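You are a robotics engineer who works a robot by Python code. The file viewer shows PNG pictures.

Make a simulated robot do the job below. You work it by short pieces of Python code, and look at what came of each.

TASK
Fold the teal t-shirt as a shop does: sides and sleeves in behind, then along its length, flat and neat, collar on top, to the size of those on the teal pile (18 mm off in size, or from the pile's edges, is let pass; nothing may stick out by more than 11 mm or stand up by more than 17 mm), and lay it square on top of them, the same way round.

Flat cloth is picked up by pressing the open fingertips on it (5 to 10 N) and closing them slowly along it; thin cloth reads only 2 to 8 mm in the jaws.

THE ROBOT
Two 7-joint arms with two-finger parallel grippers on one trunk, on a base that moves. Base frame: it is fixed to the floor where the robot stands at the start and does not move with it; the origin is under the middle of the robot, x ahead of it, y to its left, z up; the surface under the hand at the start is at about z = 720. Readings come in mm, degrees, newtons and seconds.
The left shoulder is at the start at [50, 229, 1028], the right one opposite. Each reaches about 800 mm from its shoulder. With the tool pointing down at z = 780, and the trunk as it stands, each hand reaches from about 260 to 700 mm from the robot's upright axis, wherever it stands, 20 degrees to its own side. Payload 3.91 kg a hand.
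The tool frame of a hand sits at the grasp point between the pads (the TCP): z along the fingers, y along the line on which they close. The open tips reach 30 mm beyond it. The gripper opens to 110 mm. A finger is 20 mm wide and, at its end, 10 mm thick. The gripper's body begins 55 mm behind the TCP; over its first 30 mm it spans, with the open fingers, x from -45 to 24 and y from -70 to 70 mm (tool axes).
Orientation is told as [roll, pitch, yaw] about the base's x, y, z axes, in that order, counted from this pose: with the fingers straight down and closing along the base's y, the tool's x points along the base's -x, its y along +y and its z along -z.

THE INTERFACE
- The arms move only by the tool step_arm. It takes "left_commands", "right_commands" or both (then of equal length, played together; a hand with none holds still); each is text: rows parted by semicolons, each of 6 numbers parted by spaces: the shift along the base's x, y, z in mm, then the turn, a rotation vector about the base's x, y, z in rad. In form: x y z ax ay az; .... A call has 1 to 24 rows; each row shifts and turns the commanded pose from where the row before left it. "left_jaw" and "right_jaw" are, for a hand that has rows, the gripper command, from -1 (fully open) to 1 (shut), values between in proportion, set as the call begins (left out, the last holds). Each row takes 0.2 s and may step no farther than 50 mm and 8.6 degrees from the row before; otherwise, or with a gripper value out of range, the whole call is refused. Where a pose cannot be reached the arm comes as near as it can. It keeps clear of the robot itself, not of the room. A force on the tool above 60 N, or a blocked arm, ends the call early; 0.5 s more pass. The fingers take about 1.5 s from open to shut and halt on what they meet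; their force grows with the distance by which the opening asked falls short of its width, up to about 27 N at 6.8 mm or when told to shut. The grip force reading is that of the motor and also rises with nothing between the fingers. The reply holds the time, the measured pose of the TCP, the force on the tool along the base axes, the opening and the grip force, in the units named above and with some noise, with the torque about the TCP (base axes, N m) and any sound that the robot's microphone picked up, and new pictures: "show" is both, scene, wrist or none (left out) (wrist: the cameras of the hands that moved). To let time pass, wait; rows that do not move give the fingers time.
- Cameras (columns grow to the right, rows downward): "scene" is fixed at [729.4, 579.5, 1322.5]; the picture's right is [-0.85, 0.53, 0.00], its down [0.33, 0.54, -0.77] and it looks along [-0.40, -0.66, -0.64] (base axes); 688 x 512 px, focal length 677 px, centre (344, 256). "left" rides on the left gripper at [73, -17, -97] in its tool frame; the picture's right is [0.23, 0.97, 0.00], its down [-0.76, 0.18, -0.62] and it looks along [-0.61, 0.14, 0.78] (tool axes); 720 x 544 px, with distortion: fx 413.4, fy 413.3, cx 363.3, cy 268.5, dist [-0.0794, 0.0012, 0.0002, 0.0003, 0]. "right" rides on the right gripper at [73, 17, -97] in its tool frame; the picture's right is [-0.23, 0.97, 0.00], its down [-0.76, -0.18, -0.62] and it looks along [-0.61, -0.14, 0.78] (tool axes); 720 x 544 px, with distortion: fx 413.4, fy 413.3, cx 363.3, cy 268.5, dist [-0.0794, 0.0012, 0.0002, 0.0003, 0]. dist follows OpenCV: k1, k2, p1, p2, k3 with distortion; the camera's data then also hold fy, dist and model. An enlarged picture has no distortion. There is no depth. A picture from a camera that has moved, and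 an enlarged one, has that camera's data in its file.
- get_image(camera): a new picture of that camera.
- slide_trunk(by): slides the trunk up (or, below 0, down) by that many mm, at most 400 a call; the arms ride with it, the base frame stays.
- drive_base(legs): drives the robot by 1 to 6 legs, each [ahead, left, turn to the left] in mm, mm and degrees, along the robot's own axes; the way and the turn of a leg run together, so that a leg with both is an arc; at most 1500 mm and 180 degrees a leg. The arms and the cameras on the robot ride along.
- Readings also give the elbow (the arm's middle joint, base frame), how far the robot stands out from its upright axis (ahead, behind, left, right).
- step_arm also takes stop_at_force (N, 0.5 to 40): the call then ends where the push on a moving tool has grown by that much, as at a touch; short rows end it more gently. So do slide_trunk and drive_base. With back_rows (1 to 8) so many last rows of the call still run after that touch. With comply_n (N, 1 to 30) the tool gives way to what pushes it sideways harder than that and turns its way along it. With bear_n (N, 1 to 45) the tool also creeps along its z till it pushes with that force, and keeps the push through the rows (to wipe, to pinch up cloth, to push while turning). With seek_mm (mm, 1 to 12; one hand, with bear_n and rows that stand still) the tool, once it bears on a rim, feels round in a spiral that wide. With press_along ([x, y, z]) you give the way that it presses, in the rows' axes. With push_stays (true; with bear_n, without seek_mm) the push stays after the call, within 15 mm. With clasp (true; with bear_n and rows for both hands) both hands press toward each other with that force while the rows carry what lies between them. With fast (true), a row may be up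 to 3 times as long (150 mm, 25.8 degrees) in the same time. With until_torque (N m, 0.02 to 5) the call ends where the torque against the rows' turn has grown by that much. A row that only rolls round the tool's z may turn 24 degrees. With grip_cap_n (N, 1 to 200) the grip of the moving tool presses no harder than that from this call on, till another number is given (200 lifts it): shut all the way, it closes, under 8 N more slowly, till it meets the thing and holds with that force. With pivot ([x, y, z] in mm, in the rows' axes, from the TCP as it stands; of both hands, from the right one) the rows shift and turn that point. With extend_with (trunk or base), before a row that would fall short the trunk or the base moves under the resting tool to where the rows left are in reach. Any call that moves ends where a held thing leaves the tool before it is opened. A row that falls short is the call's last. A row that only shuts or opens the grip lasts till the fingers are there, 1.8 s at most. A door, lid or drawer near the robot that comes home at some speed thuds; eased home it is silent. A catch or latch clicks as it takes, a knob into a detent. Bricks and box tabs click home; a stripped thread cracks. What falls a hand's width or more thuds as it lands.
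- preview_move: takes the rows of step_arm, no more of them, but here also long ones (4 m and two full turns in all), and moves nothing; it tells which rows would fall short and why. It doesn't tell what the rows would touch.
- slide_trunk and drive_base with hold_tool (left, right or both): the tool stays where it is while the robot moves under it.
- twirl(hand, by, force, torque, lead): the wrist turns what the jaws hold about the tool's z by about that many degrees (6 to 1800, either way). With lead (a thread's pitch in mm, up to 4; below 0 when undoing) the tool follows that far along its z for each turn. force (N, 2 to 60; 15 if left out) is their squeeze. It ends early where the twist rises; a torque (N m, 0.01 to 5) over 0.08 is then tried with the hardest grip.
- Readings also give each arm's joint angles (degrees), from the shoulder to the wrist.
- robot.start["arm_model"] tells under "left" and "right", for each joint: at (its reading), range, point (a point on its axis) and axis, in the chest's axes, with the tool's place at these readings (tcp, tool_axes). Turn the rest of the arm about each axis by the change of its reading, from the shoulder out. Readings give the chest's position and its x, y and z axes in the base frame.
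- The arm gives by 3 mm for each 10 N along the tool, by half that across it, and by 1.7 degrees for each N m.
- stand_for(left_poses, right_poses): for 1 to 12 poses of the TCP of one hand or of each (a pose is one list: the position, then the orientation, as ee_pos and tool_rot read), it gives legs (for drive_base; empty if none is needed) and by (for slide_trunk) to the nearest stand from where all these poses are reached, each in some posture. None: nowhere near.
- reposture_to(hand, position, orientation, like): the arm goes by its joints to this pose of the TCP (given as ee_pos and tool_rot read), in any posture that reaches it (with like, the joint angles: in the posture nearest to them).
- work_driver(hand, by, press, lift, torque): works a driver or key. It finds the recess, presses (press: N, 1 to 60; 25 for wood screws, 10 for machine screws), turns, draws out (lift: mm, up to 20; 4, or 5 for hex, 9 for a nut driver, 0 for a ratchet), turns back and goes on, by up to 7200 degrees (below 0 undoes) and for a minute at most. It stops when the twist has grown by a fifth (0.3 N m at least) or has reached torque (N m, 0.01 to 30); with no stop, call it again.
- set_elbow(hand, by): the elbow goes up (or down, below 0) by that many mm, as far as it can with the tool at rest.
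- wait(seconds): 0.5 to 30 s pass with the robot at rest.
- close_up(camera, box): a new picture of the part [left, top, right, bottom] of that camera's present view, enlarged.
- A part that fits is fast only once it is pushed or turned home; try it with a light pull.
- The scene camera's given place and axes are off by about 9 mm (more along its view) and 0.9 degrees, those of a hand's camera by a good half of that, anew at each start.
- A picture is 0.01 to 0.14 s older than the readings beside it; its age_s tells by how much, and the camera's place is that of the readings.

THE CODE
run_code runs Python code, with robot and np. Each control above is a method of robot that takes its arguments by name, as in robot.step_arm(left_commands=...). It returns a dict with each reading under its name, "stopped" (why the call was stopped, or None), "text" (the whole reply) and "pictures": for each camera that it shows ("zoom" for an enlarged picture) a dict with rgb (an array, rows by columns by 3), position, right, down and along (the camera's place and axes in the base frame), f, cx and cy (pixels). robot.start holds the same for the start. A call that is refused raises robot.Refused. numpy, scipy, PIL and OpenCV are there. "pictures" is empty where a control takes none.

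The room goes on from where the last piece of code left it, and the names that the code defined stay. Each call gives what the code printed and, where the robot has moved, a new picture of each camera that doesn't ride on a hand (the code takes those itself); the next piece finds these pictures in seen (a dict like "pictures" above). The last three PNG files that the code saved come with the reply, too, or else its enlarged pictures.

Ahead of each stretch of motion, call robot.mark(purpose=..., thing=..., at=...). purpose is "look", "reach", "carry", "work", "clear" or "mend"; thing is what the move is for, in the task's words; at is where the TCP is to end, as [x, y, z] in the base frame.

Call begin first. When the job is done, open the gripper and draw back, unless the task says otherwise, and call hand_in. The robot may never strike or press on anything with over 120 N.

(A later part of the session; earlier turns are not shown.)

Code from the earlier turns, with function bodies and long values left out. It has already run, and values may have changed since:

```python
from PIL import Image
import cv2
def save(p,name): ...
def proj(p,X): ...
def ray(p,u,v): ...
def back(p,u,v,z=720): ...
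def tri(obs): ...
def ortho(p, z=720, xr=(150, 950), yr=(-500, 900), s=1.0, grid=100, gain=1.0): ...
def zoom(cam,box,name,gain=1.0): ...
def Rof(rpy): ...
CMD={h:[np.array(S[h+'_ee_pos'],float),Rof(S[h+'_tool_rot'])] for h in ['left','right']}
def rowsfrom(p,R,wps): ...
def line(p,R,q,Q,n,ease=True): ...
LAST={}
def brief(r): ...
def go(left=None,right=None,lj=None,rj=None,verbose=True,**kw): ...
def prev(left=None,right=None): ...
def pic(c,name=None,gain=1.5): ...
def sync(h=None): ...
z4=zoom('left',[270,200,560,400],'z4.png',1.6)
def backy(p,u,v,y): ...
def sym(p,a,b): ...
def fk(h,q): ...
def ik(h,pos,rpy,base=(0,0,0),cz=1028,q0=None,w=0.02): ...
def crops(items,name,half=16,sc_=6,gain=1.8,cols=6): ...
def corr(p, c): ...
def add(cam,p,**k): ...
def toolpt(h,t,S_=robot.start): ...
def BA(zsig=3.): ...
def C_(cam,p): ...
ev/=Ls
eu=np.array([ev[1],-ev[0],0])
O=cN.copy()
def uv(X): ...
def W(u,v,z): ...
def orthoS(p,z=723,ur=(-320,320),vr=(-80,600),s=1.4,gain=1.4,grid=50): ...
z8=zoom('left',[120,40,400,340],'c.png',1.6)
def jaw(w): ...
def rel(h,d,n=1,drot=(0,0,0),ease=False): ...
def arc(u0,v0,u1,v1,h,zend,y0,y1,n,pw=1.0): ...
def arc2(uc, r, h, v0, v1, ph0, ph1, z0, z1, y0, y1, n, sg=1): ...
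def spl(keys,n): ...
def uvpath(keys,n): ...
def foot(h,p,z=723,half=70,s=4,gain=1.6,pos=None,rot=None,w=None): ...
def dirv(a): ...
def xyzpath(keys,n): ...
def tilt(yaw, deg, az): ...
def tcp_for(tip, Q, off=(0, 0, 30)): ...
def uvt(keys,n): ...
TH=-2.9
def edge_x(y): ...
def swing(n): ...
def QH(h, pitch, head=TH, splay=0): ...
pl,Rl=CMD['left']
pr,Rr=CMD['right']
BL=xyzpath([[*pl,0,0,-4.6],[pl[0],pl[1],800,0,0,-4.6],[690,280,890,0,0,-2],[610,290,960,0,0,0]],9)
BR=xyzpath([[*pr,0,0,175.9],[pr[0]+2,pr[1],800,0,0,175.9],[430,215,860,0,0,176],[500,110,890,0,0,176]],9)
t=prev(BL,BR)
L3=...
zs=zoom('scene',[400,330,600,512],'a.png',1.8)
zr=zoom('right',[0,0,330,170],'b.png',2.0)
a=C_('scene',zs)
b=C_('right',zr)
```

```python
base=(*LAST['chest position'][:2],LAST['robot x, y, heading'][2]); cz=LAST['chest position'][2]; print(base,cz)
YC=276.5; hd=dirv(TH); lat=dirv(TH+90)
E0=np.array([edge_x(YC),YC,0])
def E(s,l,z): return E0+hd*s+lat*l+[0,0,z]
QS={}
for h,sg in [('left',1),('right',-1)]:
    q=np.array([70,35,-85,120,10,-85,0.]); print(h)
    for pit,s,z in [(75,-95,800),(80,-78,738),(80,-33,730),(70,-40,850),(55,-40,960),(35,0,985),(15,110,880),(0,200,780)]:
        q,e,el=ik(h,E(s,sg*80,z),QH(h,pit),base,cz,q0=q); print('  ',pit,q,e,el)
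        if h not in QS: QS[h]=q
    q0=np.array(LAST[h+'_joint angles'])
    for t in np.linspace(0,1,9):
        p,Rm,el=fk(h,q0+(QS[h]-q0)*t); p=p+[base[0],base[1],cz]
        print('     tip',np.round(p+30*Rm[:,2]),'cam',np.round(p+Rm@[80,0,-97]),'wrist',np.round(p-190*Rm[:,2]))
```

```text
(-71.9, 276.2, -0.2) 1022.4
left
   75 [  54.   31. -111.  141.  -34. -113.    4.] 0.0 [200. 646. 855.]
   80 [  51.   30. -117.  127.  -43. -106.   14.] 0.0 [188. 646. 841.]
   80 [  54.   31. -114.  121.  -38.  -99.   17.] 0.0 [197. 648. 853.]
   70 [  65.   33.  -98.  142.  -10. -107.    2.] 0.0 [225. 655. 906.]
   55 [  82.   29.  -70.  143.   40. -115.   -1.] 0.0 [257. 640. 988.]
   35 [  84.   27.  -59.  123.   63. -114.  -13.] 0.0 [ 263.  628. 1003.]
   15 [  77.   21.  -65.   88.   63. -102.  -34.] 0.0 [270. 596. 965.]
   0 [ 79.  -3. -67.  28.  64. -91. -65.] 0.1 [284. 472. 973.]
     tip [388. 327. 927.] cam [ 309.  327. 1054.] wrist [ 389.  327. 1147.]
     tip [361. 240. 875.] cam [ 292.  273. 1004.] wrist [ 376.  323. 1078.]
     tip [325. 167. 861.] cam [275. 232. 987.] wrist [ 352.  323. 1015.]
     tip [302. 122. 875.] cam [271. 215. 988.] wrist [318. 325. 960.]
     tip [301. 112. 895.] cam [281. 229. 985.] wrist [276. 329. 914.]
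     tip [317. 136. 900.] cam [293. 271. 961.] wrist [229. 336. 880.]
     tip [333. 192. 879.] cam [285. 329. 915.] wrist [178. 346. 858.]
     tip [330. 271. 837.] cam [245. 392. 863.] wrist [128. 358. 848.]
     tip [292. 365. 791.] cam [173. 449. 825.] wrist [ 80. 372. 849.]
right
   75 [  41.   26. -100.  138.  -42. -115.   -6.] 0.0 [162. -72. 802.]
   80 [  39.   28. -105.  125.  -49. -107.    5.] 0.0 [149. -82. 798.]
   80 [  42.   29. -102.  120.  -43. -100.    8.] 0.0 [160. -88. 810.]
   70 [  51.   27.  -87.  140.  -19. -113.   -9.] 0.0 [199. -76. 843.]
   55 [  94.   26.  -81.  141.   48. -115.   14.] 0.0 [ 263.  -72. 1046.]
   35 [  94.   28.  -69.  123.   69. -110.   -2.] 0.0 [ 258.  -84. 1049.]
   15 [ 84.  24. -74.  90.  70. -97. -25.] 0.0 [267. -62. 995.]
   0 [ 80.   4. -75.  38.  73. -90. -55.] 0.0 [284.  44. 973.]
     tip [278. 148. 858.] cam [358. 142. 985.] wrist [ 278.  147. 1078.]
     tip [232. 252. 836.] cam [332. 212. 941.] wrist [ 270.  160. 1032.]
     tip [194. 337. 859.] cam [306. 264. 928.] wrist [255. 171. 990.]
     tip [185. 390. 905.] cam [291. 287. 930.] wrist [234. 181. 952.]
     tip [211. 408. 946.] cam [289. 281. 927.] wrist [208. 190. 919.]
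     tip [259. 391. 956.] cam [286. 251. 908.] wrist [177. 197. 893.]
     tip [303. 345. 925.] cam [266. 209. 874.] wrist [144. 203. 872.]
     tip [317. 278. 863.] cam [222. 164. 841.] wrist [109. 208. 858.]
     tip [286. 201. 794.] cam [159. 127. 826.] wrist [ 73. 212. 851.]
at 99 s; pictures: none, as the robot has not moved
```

```python
ZTAB=722.
def tipE(h,pit,s,hh,l=80,splay=0):
    Q=QH(h,pit,splay=splay); return tcp_for(E(s,l if h=='left' else -l,ZTAB+hh),Q),Q
for h in ['left','right']:
    q=np.array([60,40,-95,120,-20,-85,0.]); print(h)
    for i,(pit,s,hh,l) in enumerate([(70,-75,60,190),(80,-45,10,80),(80,-3,3,80),(62,0,70,80),(40,0,150,80),(20,-5,230,80),(5,-12,298,80),(0,-15,205,80),(0,80,110,80),(-10,172,16,80),(15,215,16,80)]):
        p,Q=tipE(h,pit,s,hh,l); q,e,el=ik(h,p,Q,base,cz,q0=q); print('  ',pit,s,hh,q,e,el)
        if i==0: QS[h]=q
    q0=np.array(LAST[h+'_joint angles'])
    for t in np.linspace(0,1,7):
        p,Rm,el=fk(h,q0+(QS[h]-q0)*t); p=p+[base[0],base[1],cz]
        print('     tip',np.round(p+30*Rm[:,2]),'cam',np.round(p+Rm@[80,0,-97]),'wrist',np.round(p-190*Rm[:,2]))
```

```text
left
   70 -75 60 [  55.   59. -118.  144.  -42.  -92.   15.] 26.1 [119. 761. 915.]
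   80 -45 10 [  47.   32. -113.  127.  -45. -103.   11.] 0.0 [175. 653. 832.]
   80 -3 3 [  50.   32. -110.  121.  -40.  -96.   14.] 0.0 [184. 654. 842.]
   62 0 70 [  60.   34.  -94.  137.   -5. -100.    1.] 0.0 [209. 663. 887.]
   40 0 150 [  70.   30.  -67.  134.   43. -110.   -9.] 0.0 [243. 644. 936.]
   20 -5 230 [  87.   26.  -60.  116.   79. -115.  -11.] 0.0 [ 265.  626. 1018.]
   5 -12 298 [ 104.   25.  -67.   97.  103. -115.  -16.] 0.0 [ 258.  616. 1101.]
   0 -15 205 [  94.   27.  -72.  103.   99. -108.  -15.] 0.0 [ 262.  630. 1050.]
   0 80 110 [ 87.  22. -81.  83.  86. -98. -32.] 0.0 [ 274.  602. 1011.]
   -10 172 16 [ 83. -11. -83.   8.  84. -94. -74.] 1.4 [277. 427. 988.]
   15 215 16 [ 80.  10. -84.  53.  69. -76. -48.] 0.0 [283. 539. 969.]
     tip [388. 327. 927.] cam [ 309.  327. 1054.] wrist [ 389.  327. 1147.]
     tip [365. 257. 857.] cam [302. 287. 989.] wrist [ 381.  355. 1053.]
     tip [340. 209. 833.] cam [302. 270. 965.] wrist [350. 383. 967.]
     tip [334. 203. 835.] cam [317. 300. 947.] wrist [298. 410. 897.]
     tip [346. 249. 829.] cam [321. 376. 906.] wrist [231. 436. 848.]
     tip [344. 345. 800.] cam [278. 471. 844.] wrist [158. 458. 824.]
     tip [297. 470. 763.] cam [178. 554. 799.] wrist [ 86. 476. 825.]
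right
   70 -75 60 [  40.   51. -106.  144.  -46. -103.    6.] 26.9 [ 106. -182.  857.]
   80 -45 10 [  38.   28. -104.  124.  -49. -105.    5.] 0.0 [146. -84. 797.]
   80 -3 3 [  41.   29. -101.  120.  -44.  -99.    7.] 0.0 [157. -88. 808.]
   62 0 70 [  48.   29.  -84.  135.  -12. -107.   -7.] 0.0 [186. -86. 835.]
   40 0 150 [  72.   27.  -69.  133.   43. -115.   -2.] 0.0 [250. -76. 940.]
   20 -5 230 [  90.   25.  -63.  116.   81. -115.   -3.] 0.0 [ 265.  -71. 1030.]
   5 -12 298 [ 105.   24.  -67.   98.  103. -115.   -9.] 0.0 [ 256.  -63. 1103.]
   0 -15 205 [  95.   27.  -72.  104.   99. -108.   -8.] 0.0 [ 260.  -78. 1051.]
   0 80 110 [ 87.  23. -81.  85.  87. -98. -26.] 0.0 [ 269.  -59. 1011.]
   -10 172 16 [ 82.   0. -84.  28.  86. -94. -60.] 0.0 [285.  66. 981.]
   15 215 16 [ 80.  13. -86.  58.  70. -76. -41.] 0.0 [279.  -7. 973.]
     tip [278. 148. 858.] cam [358. 142. 985.] wrist [ 278.  147. 1078.]
     tip [224. 256. 828.] cam [328. 203. 923.] wrist [ 268.  143. 1012.]
     tip [199. 331. 857.] cam [303. 233. 901.] wrist [245. 139. 953.]
     tip [226. 353. 895.] cam [296. 220. 887.] wrist [210. 133. 903.]
     tip [283. 312. 891.] cam [283. 166. 856.] wrist [167. 127. 864.]
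     tip [315. 219. 836.] cam [235.  93. 817.] wrist [118. 121. 838.]
     tip [278.  97. 765.] cam [150.  27. 801.] wrist [ 67. 114. 825.]
at 99 s; pictures: none, as the robot has not moved
```

```python
def eul(Q): return [float(a) for a in Q.as_euler('xyz',degrees=True)]
for h in ['right','left']:
    p,Q=tipE(h,58,-10,105,160)
    q,e,el=ik(h,p,Q,base,cz,q0=[65,42,-95,130,0,-95,0]); print(h,q,e,el)
    robot.mark(purpose='reach',thing='shoulders of the teal t-shirt',at=list(p))
    r=robot.reposture_to(hand=h,position=[float(a) for a in p],orientation=eul(Q),like=[float(a) for a in q]); LAST.update(r); brief(r); print(r[h+'_joint angles'],r[h+'_elbow'],r['chest position'])
    CMD[h]=[p,Q]
```

```text
right [  53.   43.  -77.  144.    3. -105.   -7.] 20.0 [ 169. -153.  881.]
Traceback (most recent call last):
  File "code62", line 6, in <module>
    r=robot.reposture_to(hand=h,position=[float(a) for a in p],orientation=eul(Q),like=[float(a) for a in q]); LAST.update(r); brief(r); print(r[h+'_joint angles'],r[h+'_elbow'],r['chest position'])
Refused: it found no way there; nothing moved
at 99 s; pictures: scene
```

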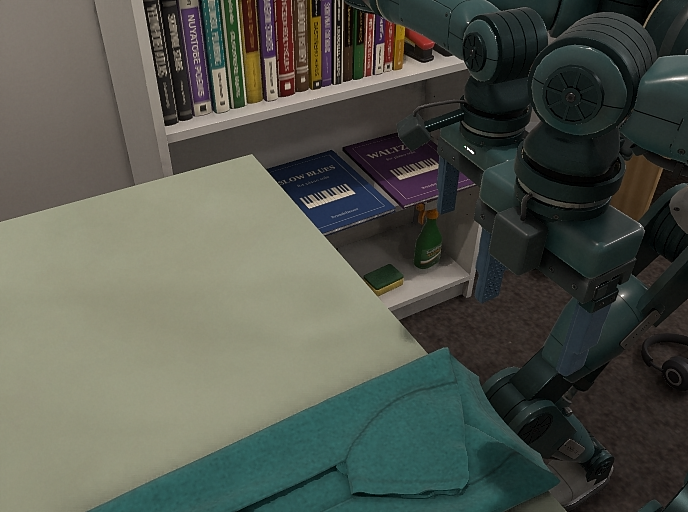

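```python
def dev(h,q0,q1):
    Ps=np.array([fk(h,q0+(q1-q0)*t)[0] for t in np.linspace(0,1,15)]); a,b=Ps[0],Ps[-1]; d=b-a
    t=np.clip((Ps-a)@d/(d@d),0,1); return round(np.linalg.norm(Ps-(a+t[:,None]*d),axis=1).max()),round(Ps[:,2].min()+cz)
for h in ['right','left']:
  q0=np.array(LAST[h+'_joint angles'])
  for pit,s,hh,l in [(55,50,100,150),(55,60,90,100),(65,70,80,110),(45,40,90,120),(75,-45,30,120),(80,-45,15,100),(30,30,80,120)]:
    p,Q=tipE(h,pit,s,hh,l); q,e,el=ik(h,p,Q,base,cz,q0=[70,42,-95,125,0,-90,0]); print(h,pit,s,hh,l,q,e,dev(h,q0,q))
```

```text
right 55 50 100 150 [ 72.  47. -89. 136.  17. -92.   1.] 0.0 (219, 842)
right 55 60 90 100 [ 70.  36. -88. 129.  16. -96.   1.] 0.0 (241, 832)
right 65 70 80 110 [ 67.  37. -95. 129.  -1. -94.   5.] 0.0 (223, 816)
right 45 40 90 120 [ 72.  40. -84. 132.  31. -96.  -1.] 0.0 (244, 833)
right 75 -45 30 120 [  52.   34. -113.  135.  -36. -111.   11.] 0.0 (215, 763)
right 80 -45 15 100 [  50.   29. -116.  127.  -42. -112.   13.] 0.0 (215, 742)
right 30 30 80 120 [ 73.  39. -78. 126.  50. -96.  -6.] 0.0 (257, 829)
left 55 50 100 150 [ 73.  50. -90. 135.  19. -83.  -4.] 0.0 (152, 835)
left 55 60 90 100 [ 71.  39. -89. 129.  17. -88.  -2.] 0.0 (177, 828)
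left 65 70 80 110 [ 68.  41. -95. 128.  -1. -85.   3.] 0.0 (160, 816)
left 45 40 90 120 [ 74.  43. -85. 131.  32. -88.  -6.] 0.0 (179, 837)
left 75 -45 30 120 [  53.   41. -114.  136.  -37. -100.   12.] 0.0 (178, 755)
left 80 -45 15 100 [  51.   35. -117.  129.  -44. -103.   14.] 0.0 (184, 739)
left 30 30 80 120 [ 74.  41. -79. 125.  51. -91. -13.] 0.0 (192, 827)
at 99 s; pictures: none, as the robot has not moved
```

```python
def repo(h,p,Q,q0):
    q,e,el=ik(h,p,Q,base,cz,q0=q0); print(h,q,e,el,dev(h,np.array(LAST[h+'_joint angles']),q))
    if e>1: return False
    robot.mark(purpose='reach',thing='shoulders of the teal t-shirt',at=list(p))
    try: r=robot.reposture_to(hand=h,position=[float(a) for a in p],orientation=eul(Q),like=[float(a) for a in q])
    except robot.Refused as ex: print('refused',ex); return False
    LAST.update(r); brief(r); print(r[h+'_joint angles'],r[h+'_elbow'],r['chest position']); CMD[h]=[p,Q]; return True
ok=repo('right',*tipE('right',65,80,95,135),[70,42,-95,125,0,-90,0])
```

```text
right [ 69.  43. -93. 131.   2. -90.   3.] 0.0 [ 200. -151.  934.] (214, 833)
t=103.5 stopped=None
 left pos [388.1 327.5 956.8] rot [ 0.2  0.1 -0.4] F [ 0.  -0.2 -0.2] w 83.5 gf 0.1
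 right pos [398.3 138.7 829.4] rot [-65.    0.1  87.1] F [-0.7 -0.9  1. ] w 104.4 gf 0.1
[69.3, 43.3, -93.8, 130.8, 1.8, -90.0, 3.9] [200.9, -151.0, 936.0] [-72.4, 276.2, 1022.1]
at 103 s; pictures: scene
```

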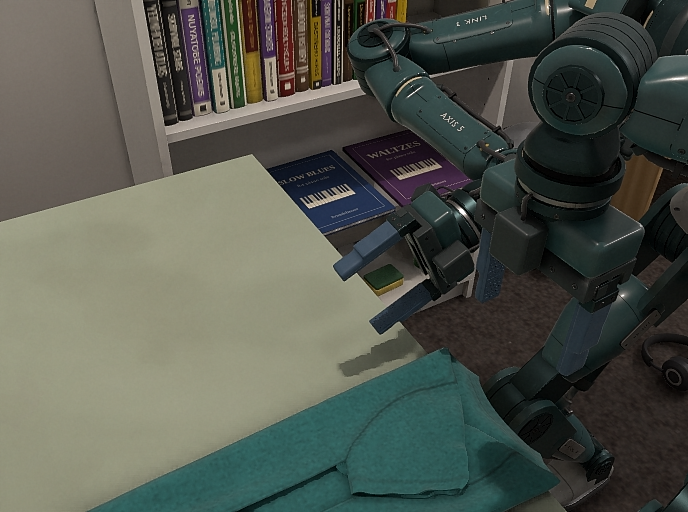

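```python
ok=repo('left',*tipE('left',65,80,95,135),[70,42,-95,125,0,-90,0])
La=pic('left'); Ra=pic('right'); print(La['position'],Ra['position'])
Image.fromarray(np.clip(np.hstack([La['rgb'],Ra['rgb']])*1.7,0,255).astype(np.uint8)).save('b.png')
def Epath(h,keys,n): return [tipE(h,*k) for k in spl(keys,n)]
keys=[(65,80,95,135),(70,25,75,122),(76,-28,48,105),(80,-50,22,88),(80,-48,10,80)]
BL=Epath('left',keys,10); BR=Epath('right',keys,10)
fin=[(80,-48,10,80),(80,-3,3,80)]
print(prev(BL+Epath('left',fin,4),BR+Epath('right',fin,4)))
```

```text
left [ 70.  46. -94. 129.   2. -81.   1.] 0.0 [196. 713. 943.] (147, 827)
t=108.5 stopped=None
 left pos [413.  408.4 830.2] rot [ 65.2   0.  -92.8] F [ 2.7  1.3 -2.7] w 83.5 gf 0.0
 right pos [398.3 139.  829.5] rot [-65.    0.   87.1] F [-0.6 -1.1  0.9] w 104.4 gf 0.1
[69.6, 45.5, -93.0, 128.9, 2.2, -80.6, 0.6] [194.0, 713.0, 940.9] [-72.3, 276.2, 1022.4]
[321.4 486.8 854.6] [300.4  70.  854.8]
every row is in reach
at 109 s; pictures: scene, b.png
```

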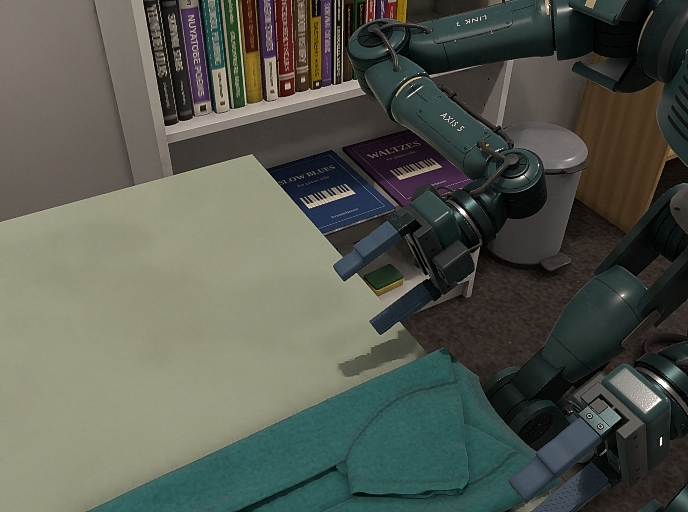

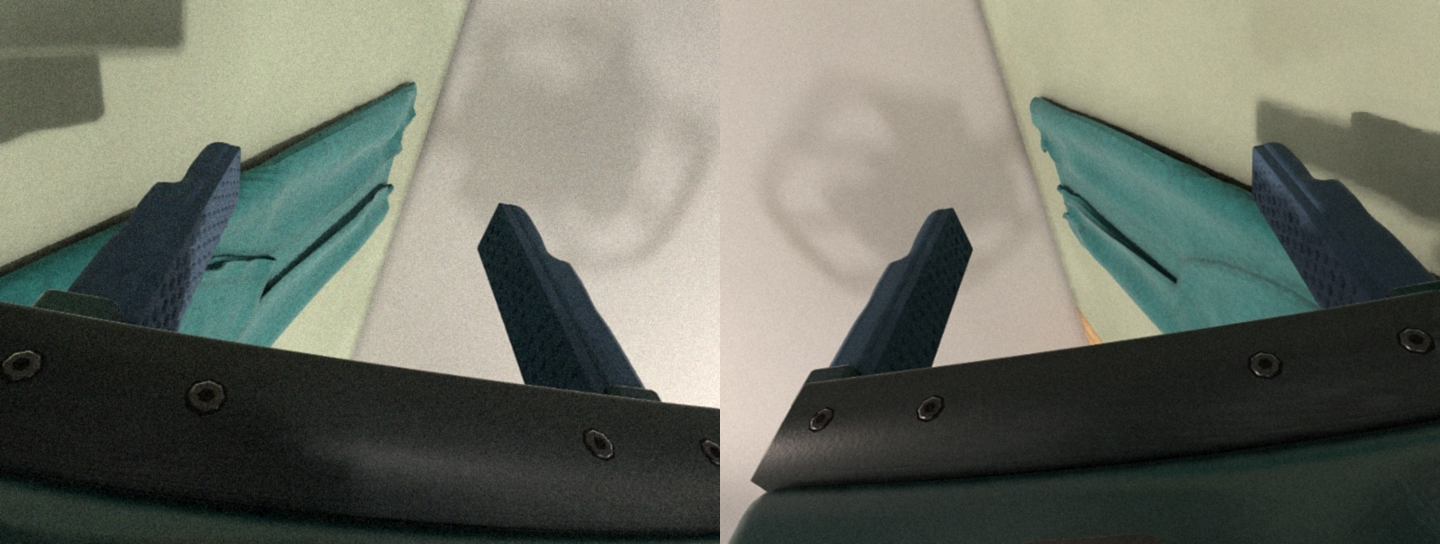

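```python
robot.mark(purpose='reach',thing='shoulders of the teal t-shirt',at=list(BR[-1][0]))
r=go(BL,BR,jaw(70),jaw(70)); print(r['left_joint angles'],r['right_joint angles'],r['chest position'],r['left_elbow'],r['right_elbow'])
La=pic('left'); Ra=pic('right')
def upright(p,h,gain=1.7): return np.clip(np.rot90(p['rgb'],1 if h=='left' else -1)*gain,0,255).astype(np.uint8)
def draw_edge(p,cam):
    q=C_(cam,p); im=p['rgb'].copy()
    for l in range(-200,201,5):
        a=proj(q,E(0,l,ZTAB))
        if np.isfinite(a).all(): cv2.circle(im,(int(a[0]),int(a[1])),1,(160,0,0),-1)
    d=dict(p); d['rgb']=im; return d
Image.fromarray(np.hstack([upright(draw_edge(La,'left'),'left'),upright(draw_edge(Ra,'right'),'right')])).save('b.png')
zs=zoom('scene',[400,300,688,512],'a.png',1.8)
```

```text
t=111.0 stopped=None
 left pos [279.8 360.1 737.7] rot [ 80.1   0.  -92.8] F [ 3.3  2.1 -3.4] w 69.5 gf 0.0
 right pos [271.1 200.6 737.3] rot [-79.9  -0.1  87.1] F [-1.1 -1.6  1. ] w 70.2 gf 0.1
[42.4, 33.2, -108.2, 126.9, -47.6, -99.9, 8.0] [36.9, 28.6, -103.8, 124.8, -49.7, -105.6, 4.3] [-72.3, 276.2, 1022.6] [155.0, 659.0, 818.9] [142.9, -84.1, 795.1]
at 111 s; pictures: scene, b.png, a.png
```

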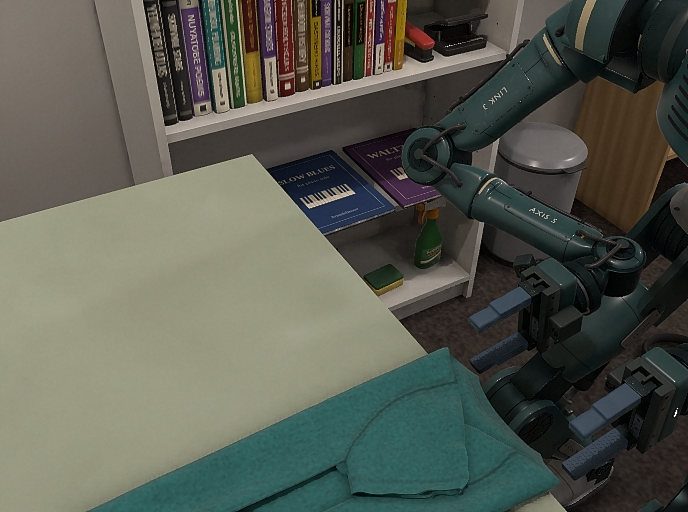

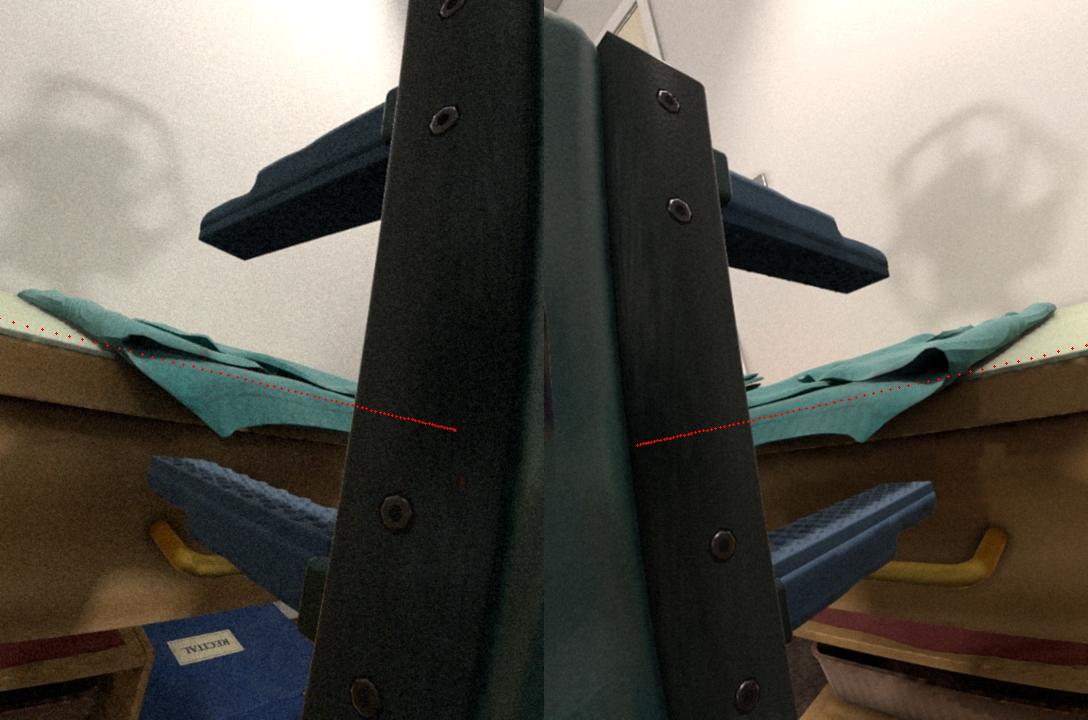

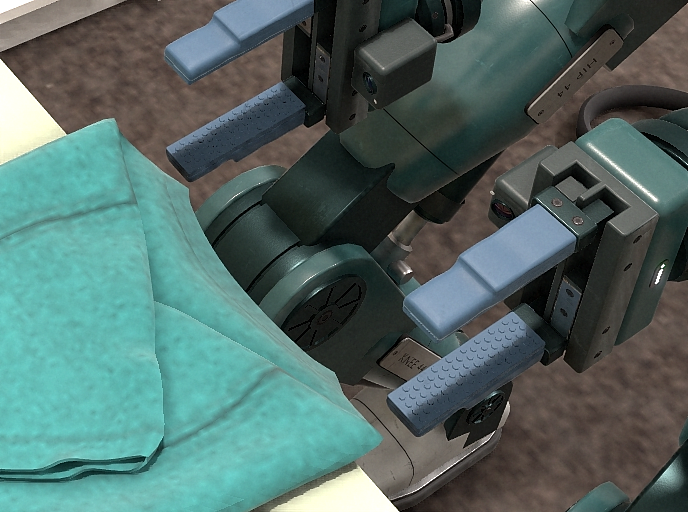

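```python
def unrot(h,x,y):
    return (719-y,x) if h=='left' else (y,543-(x-544))
def slh(X): d=X-E0; return np.round([d@hd,d@lat,X[2]-ZTAB],1)
cl=C_('left',La); cr=C_('right',Ra)
def hit_s(p,u,v,s):
    d=ray(p,u,v); t=((E0+hd*s-p['position'])@hd)/(d@hd); return p['position']+d*t
for s in [-10,0,15,30]:
    print(s,'L end',slh(hit_s(cl,*unrot('left',158,522),s)),'L bar',slh(hit_s(cl,*unrot('left',200,556),s)),'R end',slh(hit_s(cr,*unrot('right',997,530),s)),'R bar',slh(hit_s(cr,*unrot('right',950,562),s)))
print('edge top',slh(hit_s(cl,*unrot('left',30,342),0)),slh(hit_s(cr,*unrot('right',1060,358),0)),'bottom',slh(hit_s(cl,*unrot('left',30,397),0)),slh(hit_s(cr,*unrot('right',1060,406),0)))
sc2=C_('scene',zs)
for nm,o in [('neckL',[(cl,*unrot('left',226,437)),(sc2,336,373)]),('neckR',[(cr,*unrot('right',862,442)),(sc2,188,190)]),('cornerL',[(cl,*unrot('left',122,349)),(sc2,381,438)]),('cornerR',[(cr,*unrot('right',949,375)),(sc2,114,120)])]:
    X,e=tri(o); print(nm,slh(X),e)
print(slh(La['position']),slh(Ra['position']))
```

```text
-10 L end [-10.   55.6 -70.7] L bar [-10.   28.1 -88.9] R end [-10.  -91.3 -66.5] R bar [-10.  -65.9 -82.2]
0 L end [ -0.  50. -76.] L bar [ -0.   20.8 -95.3] R end [ -0.  -87.6 -71.8] R bar [  0.  -60.6 -88.5]
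15 L end [ 15.   41.6 -84. ] L bar [  15.     9.8 -105. ] R end [ 15.  -81.9 -79.7] R bar [ 15.  -52.7 -97.8]
30 L end [ 30.   33.2 -91.9] L bar [  30.    -1.2 -114.6] R end [ 30.  -76.3 -87.6] R bar [  30.   -44.8 -107.1]
edge top [  0.  122.8  -5.9] [  -0.  -130.3   -2.5] bottom [ -0.  117.7 -26.1] [  -0.  -125.6  -20.8]
neckL [-37.   53.3 -21.7] [array([-1. , -3.1]), array([-0.3, -2.9])]
neckR [-38.7 -56.9 -13.8] [array([0.7, 1.6]), array([-1.4, -0.6])]
cornerL [-17.4  95.7   0.7] [array([-0.6, -3.2]), array([-0.9, -2.8])]
cornerR [-23.6 -96.7   4.1] [array([-2.9, -4. ]), array([2.9, 2.5])]
[-176.2  153.1   14.9] [-175.5 -153.6   15.1]
at 111 s; pictures: none, as the robot has not moved
```

```python
BL=Epath('left',[(80,-48,10,80),(80,-25,3,80),(80,-4,-1,80)],5); BR=Epath('right',[(80,-48,10,80),(80,-25,5,80),(80,-4,2,80)],5)
robot.mark(purpose='reach',thing='shoulders of the teal t-shirt',at=list(BR[-1][0]))
r=go(BL,BR)
La=pic('left'); Ra=pic('right')
Image.fromarray(np.hstack([upright(draw_edge(La,'left'),'left'),upright(draw_edge(Ra,'right'),'right')])).save('b.png')
zs=zoom('scene',[400,300,640,512],'a.png',1.8)
def tips_on(p,name,gain=1.8):
    im=np.clip(p['rgb']*gain,0,255).astype(np.uint8)
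    for h in ['left','right']:
        w=LAST[h+'_gripper_width']
        for x in (9,-9):
            for y in (w/2,-w/2):
                a=proj(p,toolpt(h,(x,y,29.5),LAST))
                if np.isfinite(a).all(): cv2.circle(im,(int(round(a[0])),int(round(a[1]))),2,(255,0,0),-1)
    Image.fromarray(im).save(name)
tips_on(C_('scene',zs),'a.png')
```

```text
t=112.4 stopped=None
 left pos [324.4 358.4 726. ] rot [ 80.    0.  -92.8] F [ 3.4  2.  -3.6] w 69.5 gf 0.0
 right pos [315.2 197.9 728.9] rot [-79.9  -0.1  87.1] F [-1.2 -1.7  0.9] w 70.2 gf 0.2
at 112 s; pictures: scene, b.png, a.png
```

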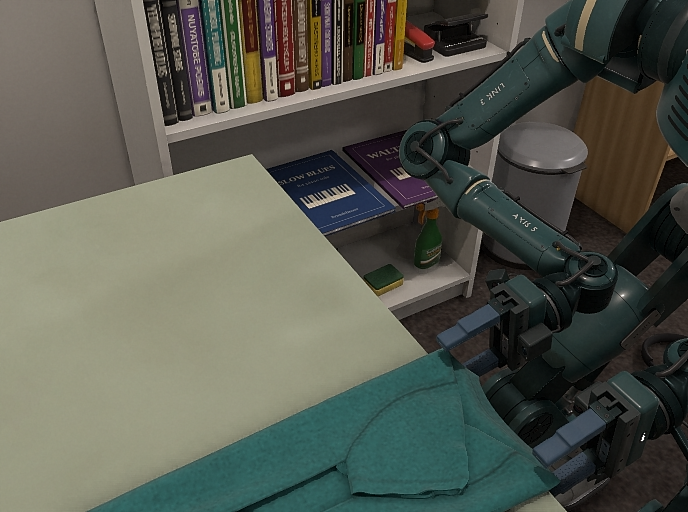

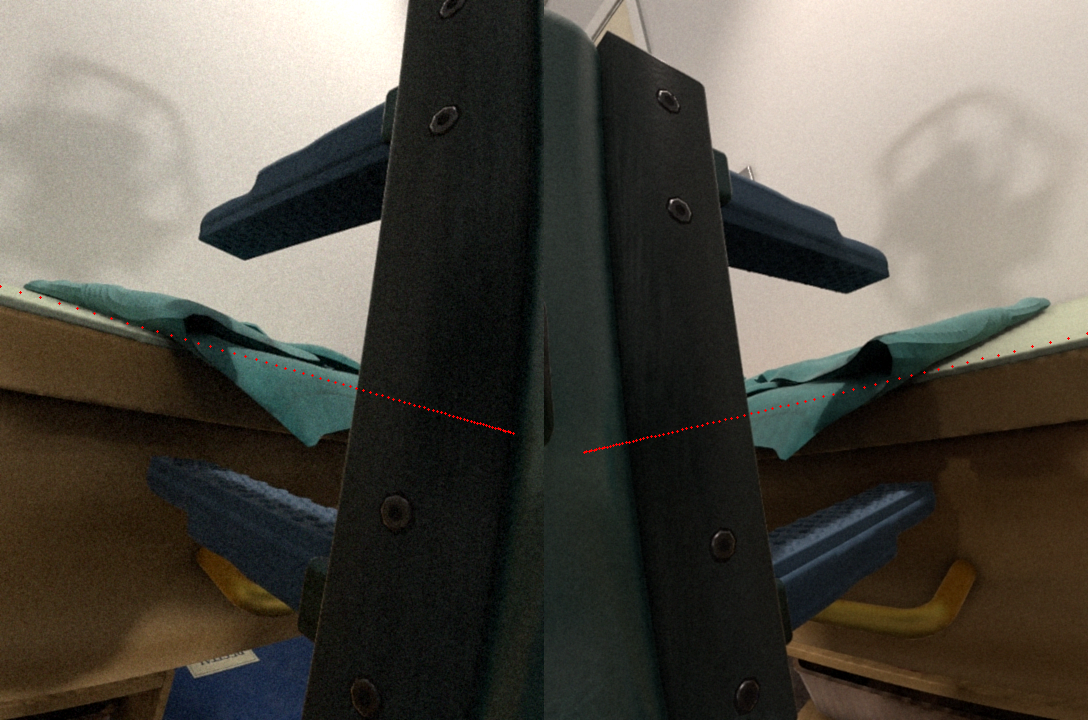

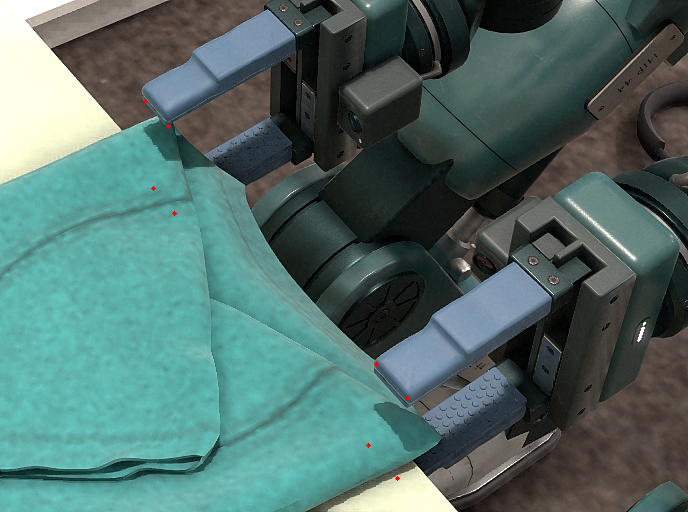

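```python
robot.mark(purpose='work',thing='grip the shoulders of the teal t-shirt',at=list(CMD['right'][0]))
r=go([tuple(CMD['left'])]*7,[tuple(CMD['right'])]*7,1,1)
La=pic('left'); Ra=pic('right')
Image.fromarray(np.hstack([upright(La,'left'),upright(Ra,'right')])).save('b.png')
zs=zoom('scene',[400,300,640,512],'a.png',1.8)
keys=[(80,-4,0,80),(68,-2,45,80),(52,0,105,80),(36,-2,165,80),(22,-7,225,80),(12,-12,270,80)]
BL=Epath('left',keys,14); BR=Epath('right',keys,14)
print(prev(BL,BR))
```

```text
t=114.7 stopped=None
 left pos [323.2 358.5 728.7] rot [ 80.6   0.1 -92.8] F [0.3 3.  1.7] w 4.3 gf 26.9
 right pos [315.3 198.2 730.5] rot [-80.3  -0.2  87.1] F [-0.5 -1.8  3.6] w 3.6 gf 26.4
every row is in reach
at 115 s; pictures: scene, b.png, a.png
```

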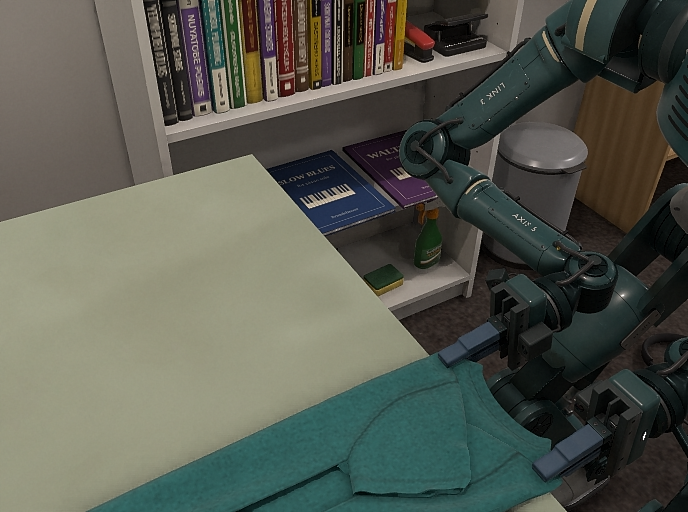

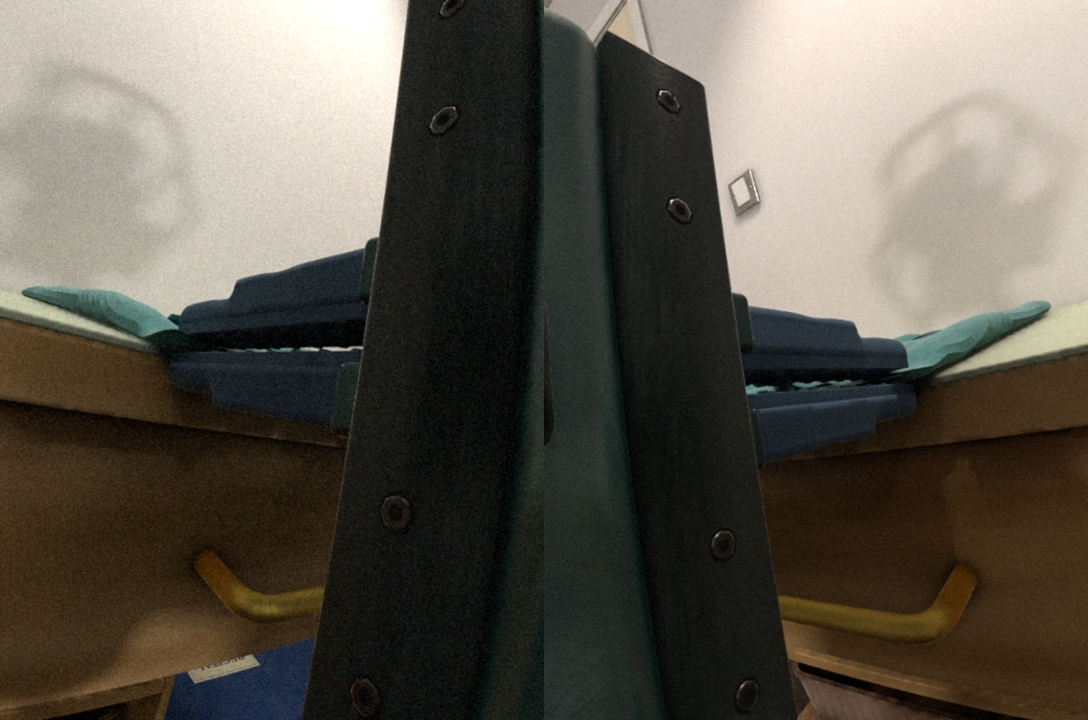

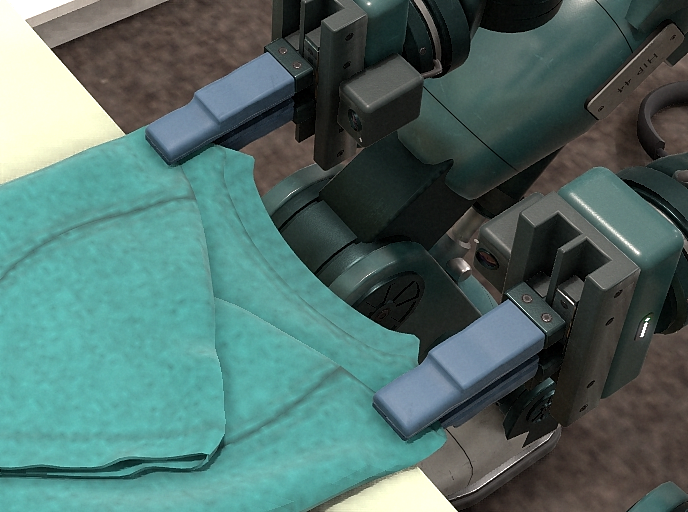

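```python
keys=[(80,-5,2,80),(68,-4,45,80),(52,-2,105,80),(36,-3,165,80),(22,-7,225,80),(12,-12,270,80)]
BL=Epath('left',keys,16); BR=Epath('right',keys,16)
t=prev(BL,BR); print(t)
if 'every row' in t:
    robot.mark(purpose='work',thing='fold the teal t-shirt along its length',at=list(BR[-1][0]))
    r=go(BL,BR,1,1); print(r['left_joint angles'],r['right_joint angles'],r['chest position'])
    La=pic('left'); Ra=pic('right')
    Image.fromarray(np.hstack([upright(La,'left'),upright(Ra,'right')])).save('b.png')
def orthoE(p,h=6,sr=(-80,400),lr=(-160,160),s=2,gain=1.7,grid=20):
    global O,eu,ev
    sv=(O,eu,ev); O,eu,ev=E0,hd,lat
    try: return orthoS(p,ZTAB+h,sr,lr,s,gain,grid)
    finally: O,eu,ev=sv
Image.fromarray(np.hstack([orthoE(C_('left',La)),orthoE(C_('right',Ra))])).save('a.png')
```

```text
every row is in reach
t=118.4 stopped=None
 left pos [ 338.6  356.9 1020.9] rot [ 12.   -0.1 -93. ] F [ 0.3 -0.2 -0.9] w 3.6 gf 27.6
 right pos [ 329.8  197.5 1021.2] rot [-12.    0.   87.3] F [-0.3  0.1  0. ] w 3.6 gf 27.3
[104.7, 28.2, -71.9, 106.0, 98.1, -107.2, -13.4] [103.1, 26.9, -69.4, 107.2, 97.4, -110.4, -5.6] [-72.2, 276.6, 1021.4]
at 119 s; pictures: scene, b.png, a.png
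```

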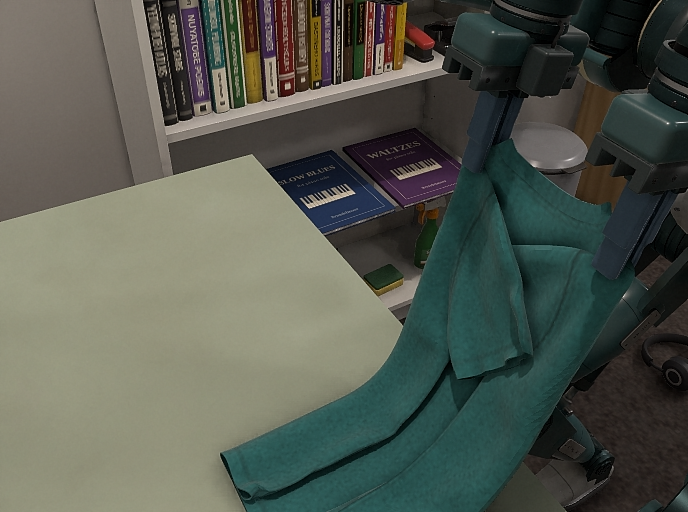

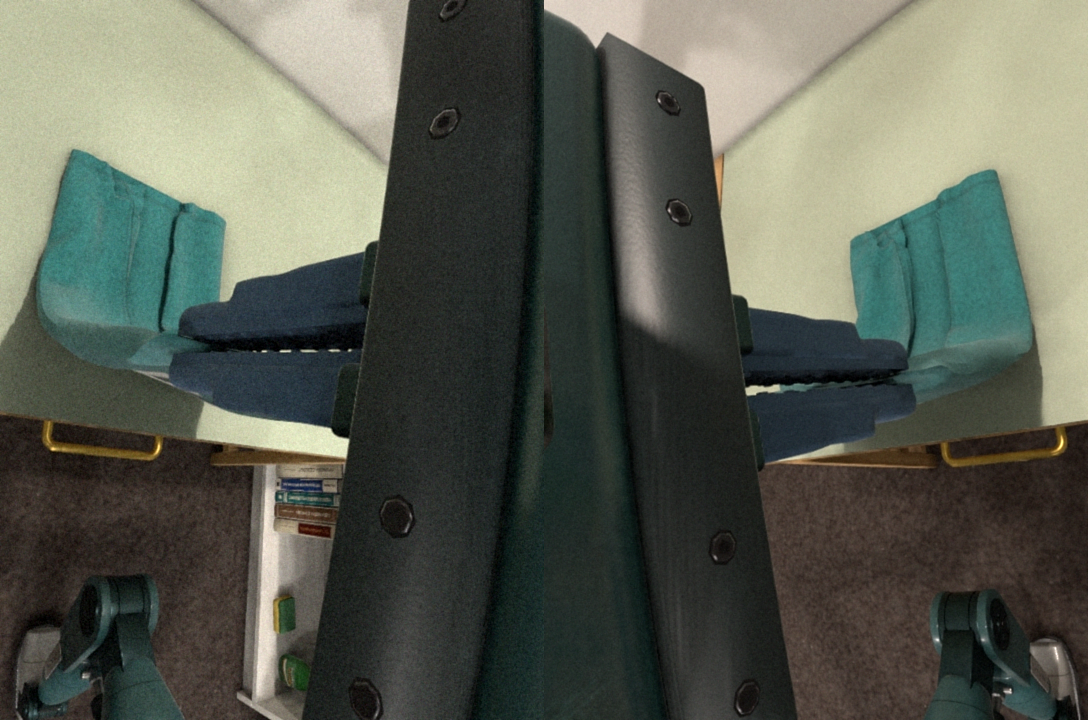

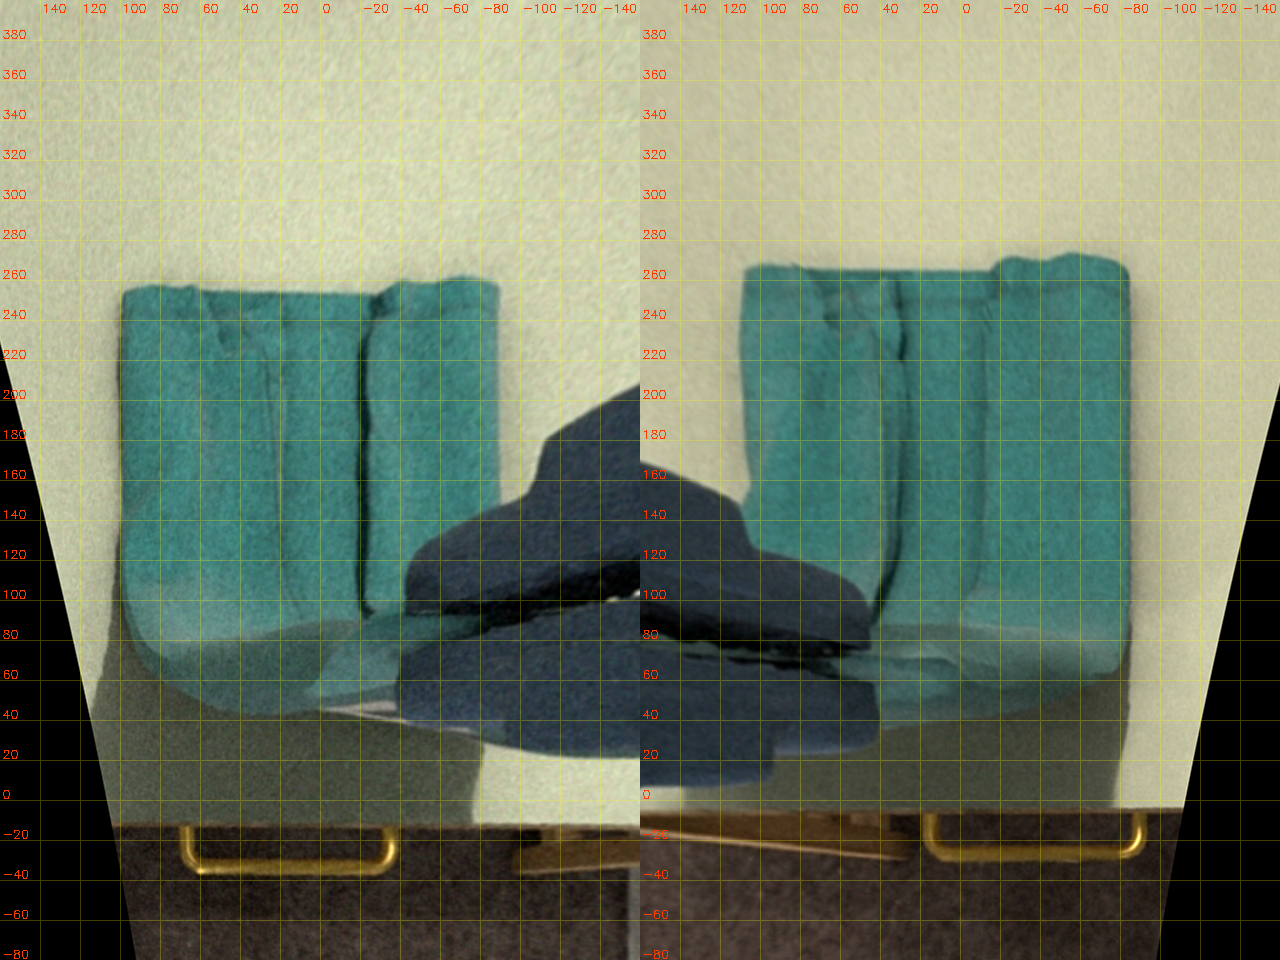

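```python
zs=zoom('scene',[380,130,660,440],'a.png',1.9)
s_=C_('scene',pic('scene'))
Image.fromarray(orthoE(s_,h=5)).save('c.png')
zl=zoom('left',[200,0,600,260],'b.png',1.9)
```

```text
at 119 s; pictures: a.png, c.png, b.png
```

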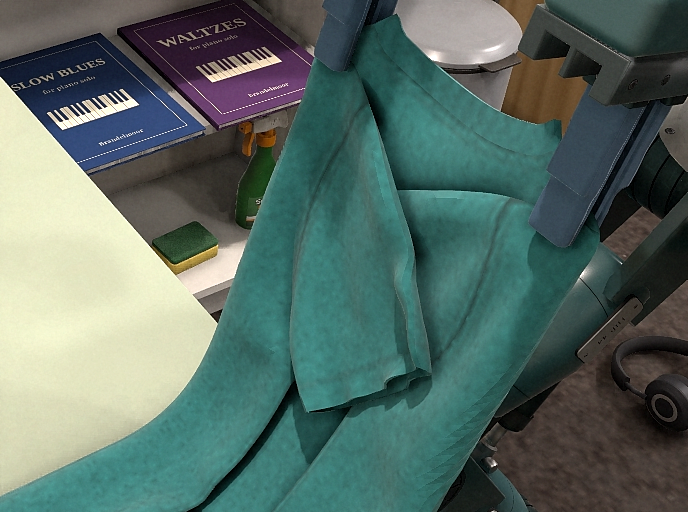

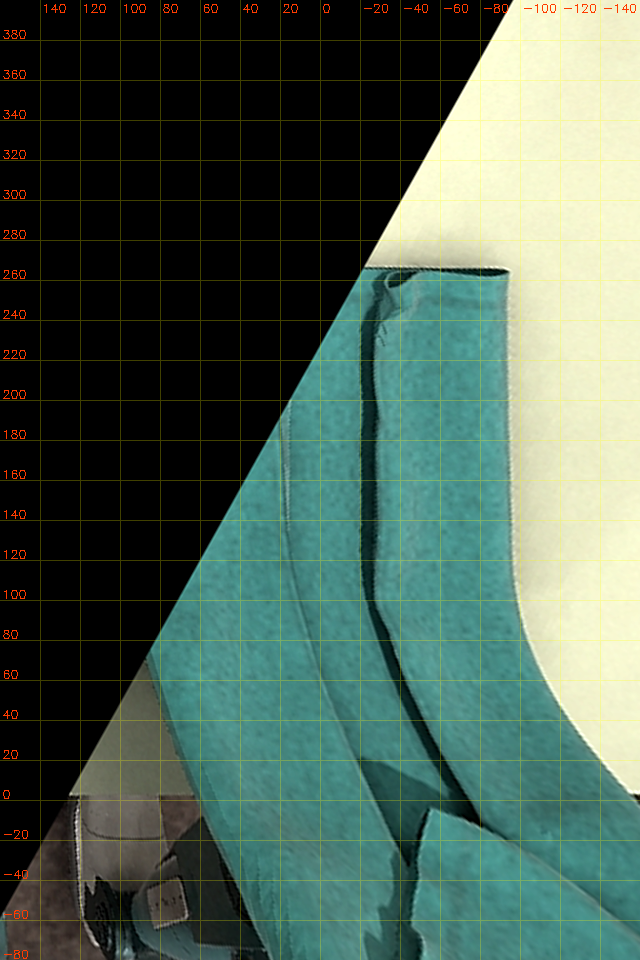

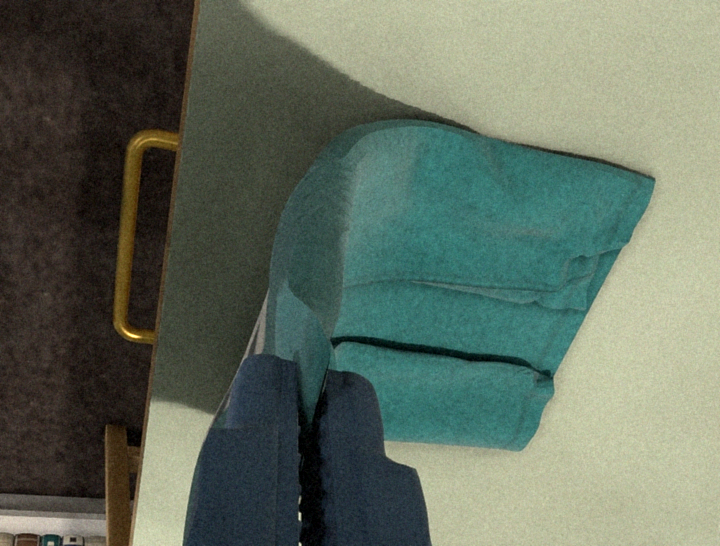

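```python
def big(p,box,k,g=2.0): return np.clip(cv2.resize(p['rgb'][box[1]:box[3],box[0]:box[2]],None,fx=k,fy=k,interpolation=cv2.INTER_CUBIC)*g,0,255).astype(np.uint8)
Image.fromarray(np.hstack([big(L3,(640,250,720,370),6),big(z4,(30,300,150,420),6)])).save('a.png')
Image.fromarray(big(z8,(150,360,480,530),3.5)).save('b.png')
for nm,o in [('neckR',[(C_('left',L3),703,347),(C_('left',z8),190,435)])]:
    print(nm,tri(o))
Image.fromarray(ortho(C_('left',L3),z=752,xr=(680,860),yr=(620,800),s=4,grid=20,gain=2)).save('c.png')
```

```text
neckR (array([800.56711796, 736.34391155, 755.63525382]), [array([0. , 1.9]), array([ 1.3, -3.1])])
at 119 s; pictures: a.png, b.png, c.png
```

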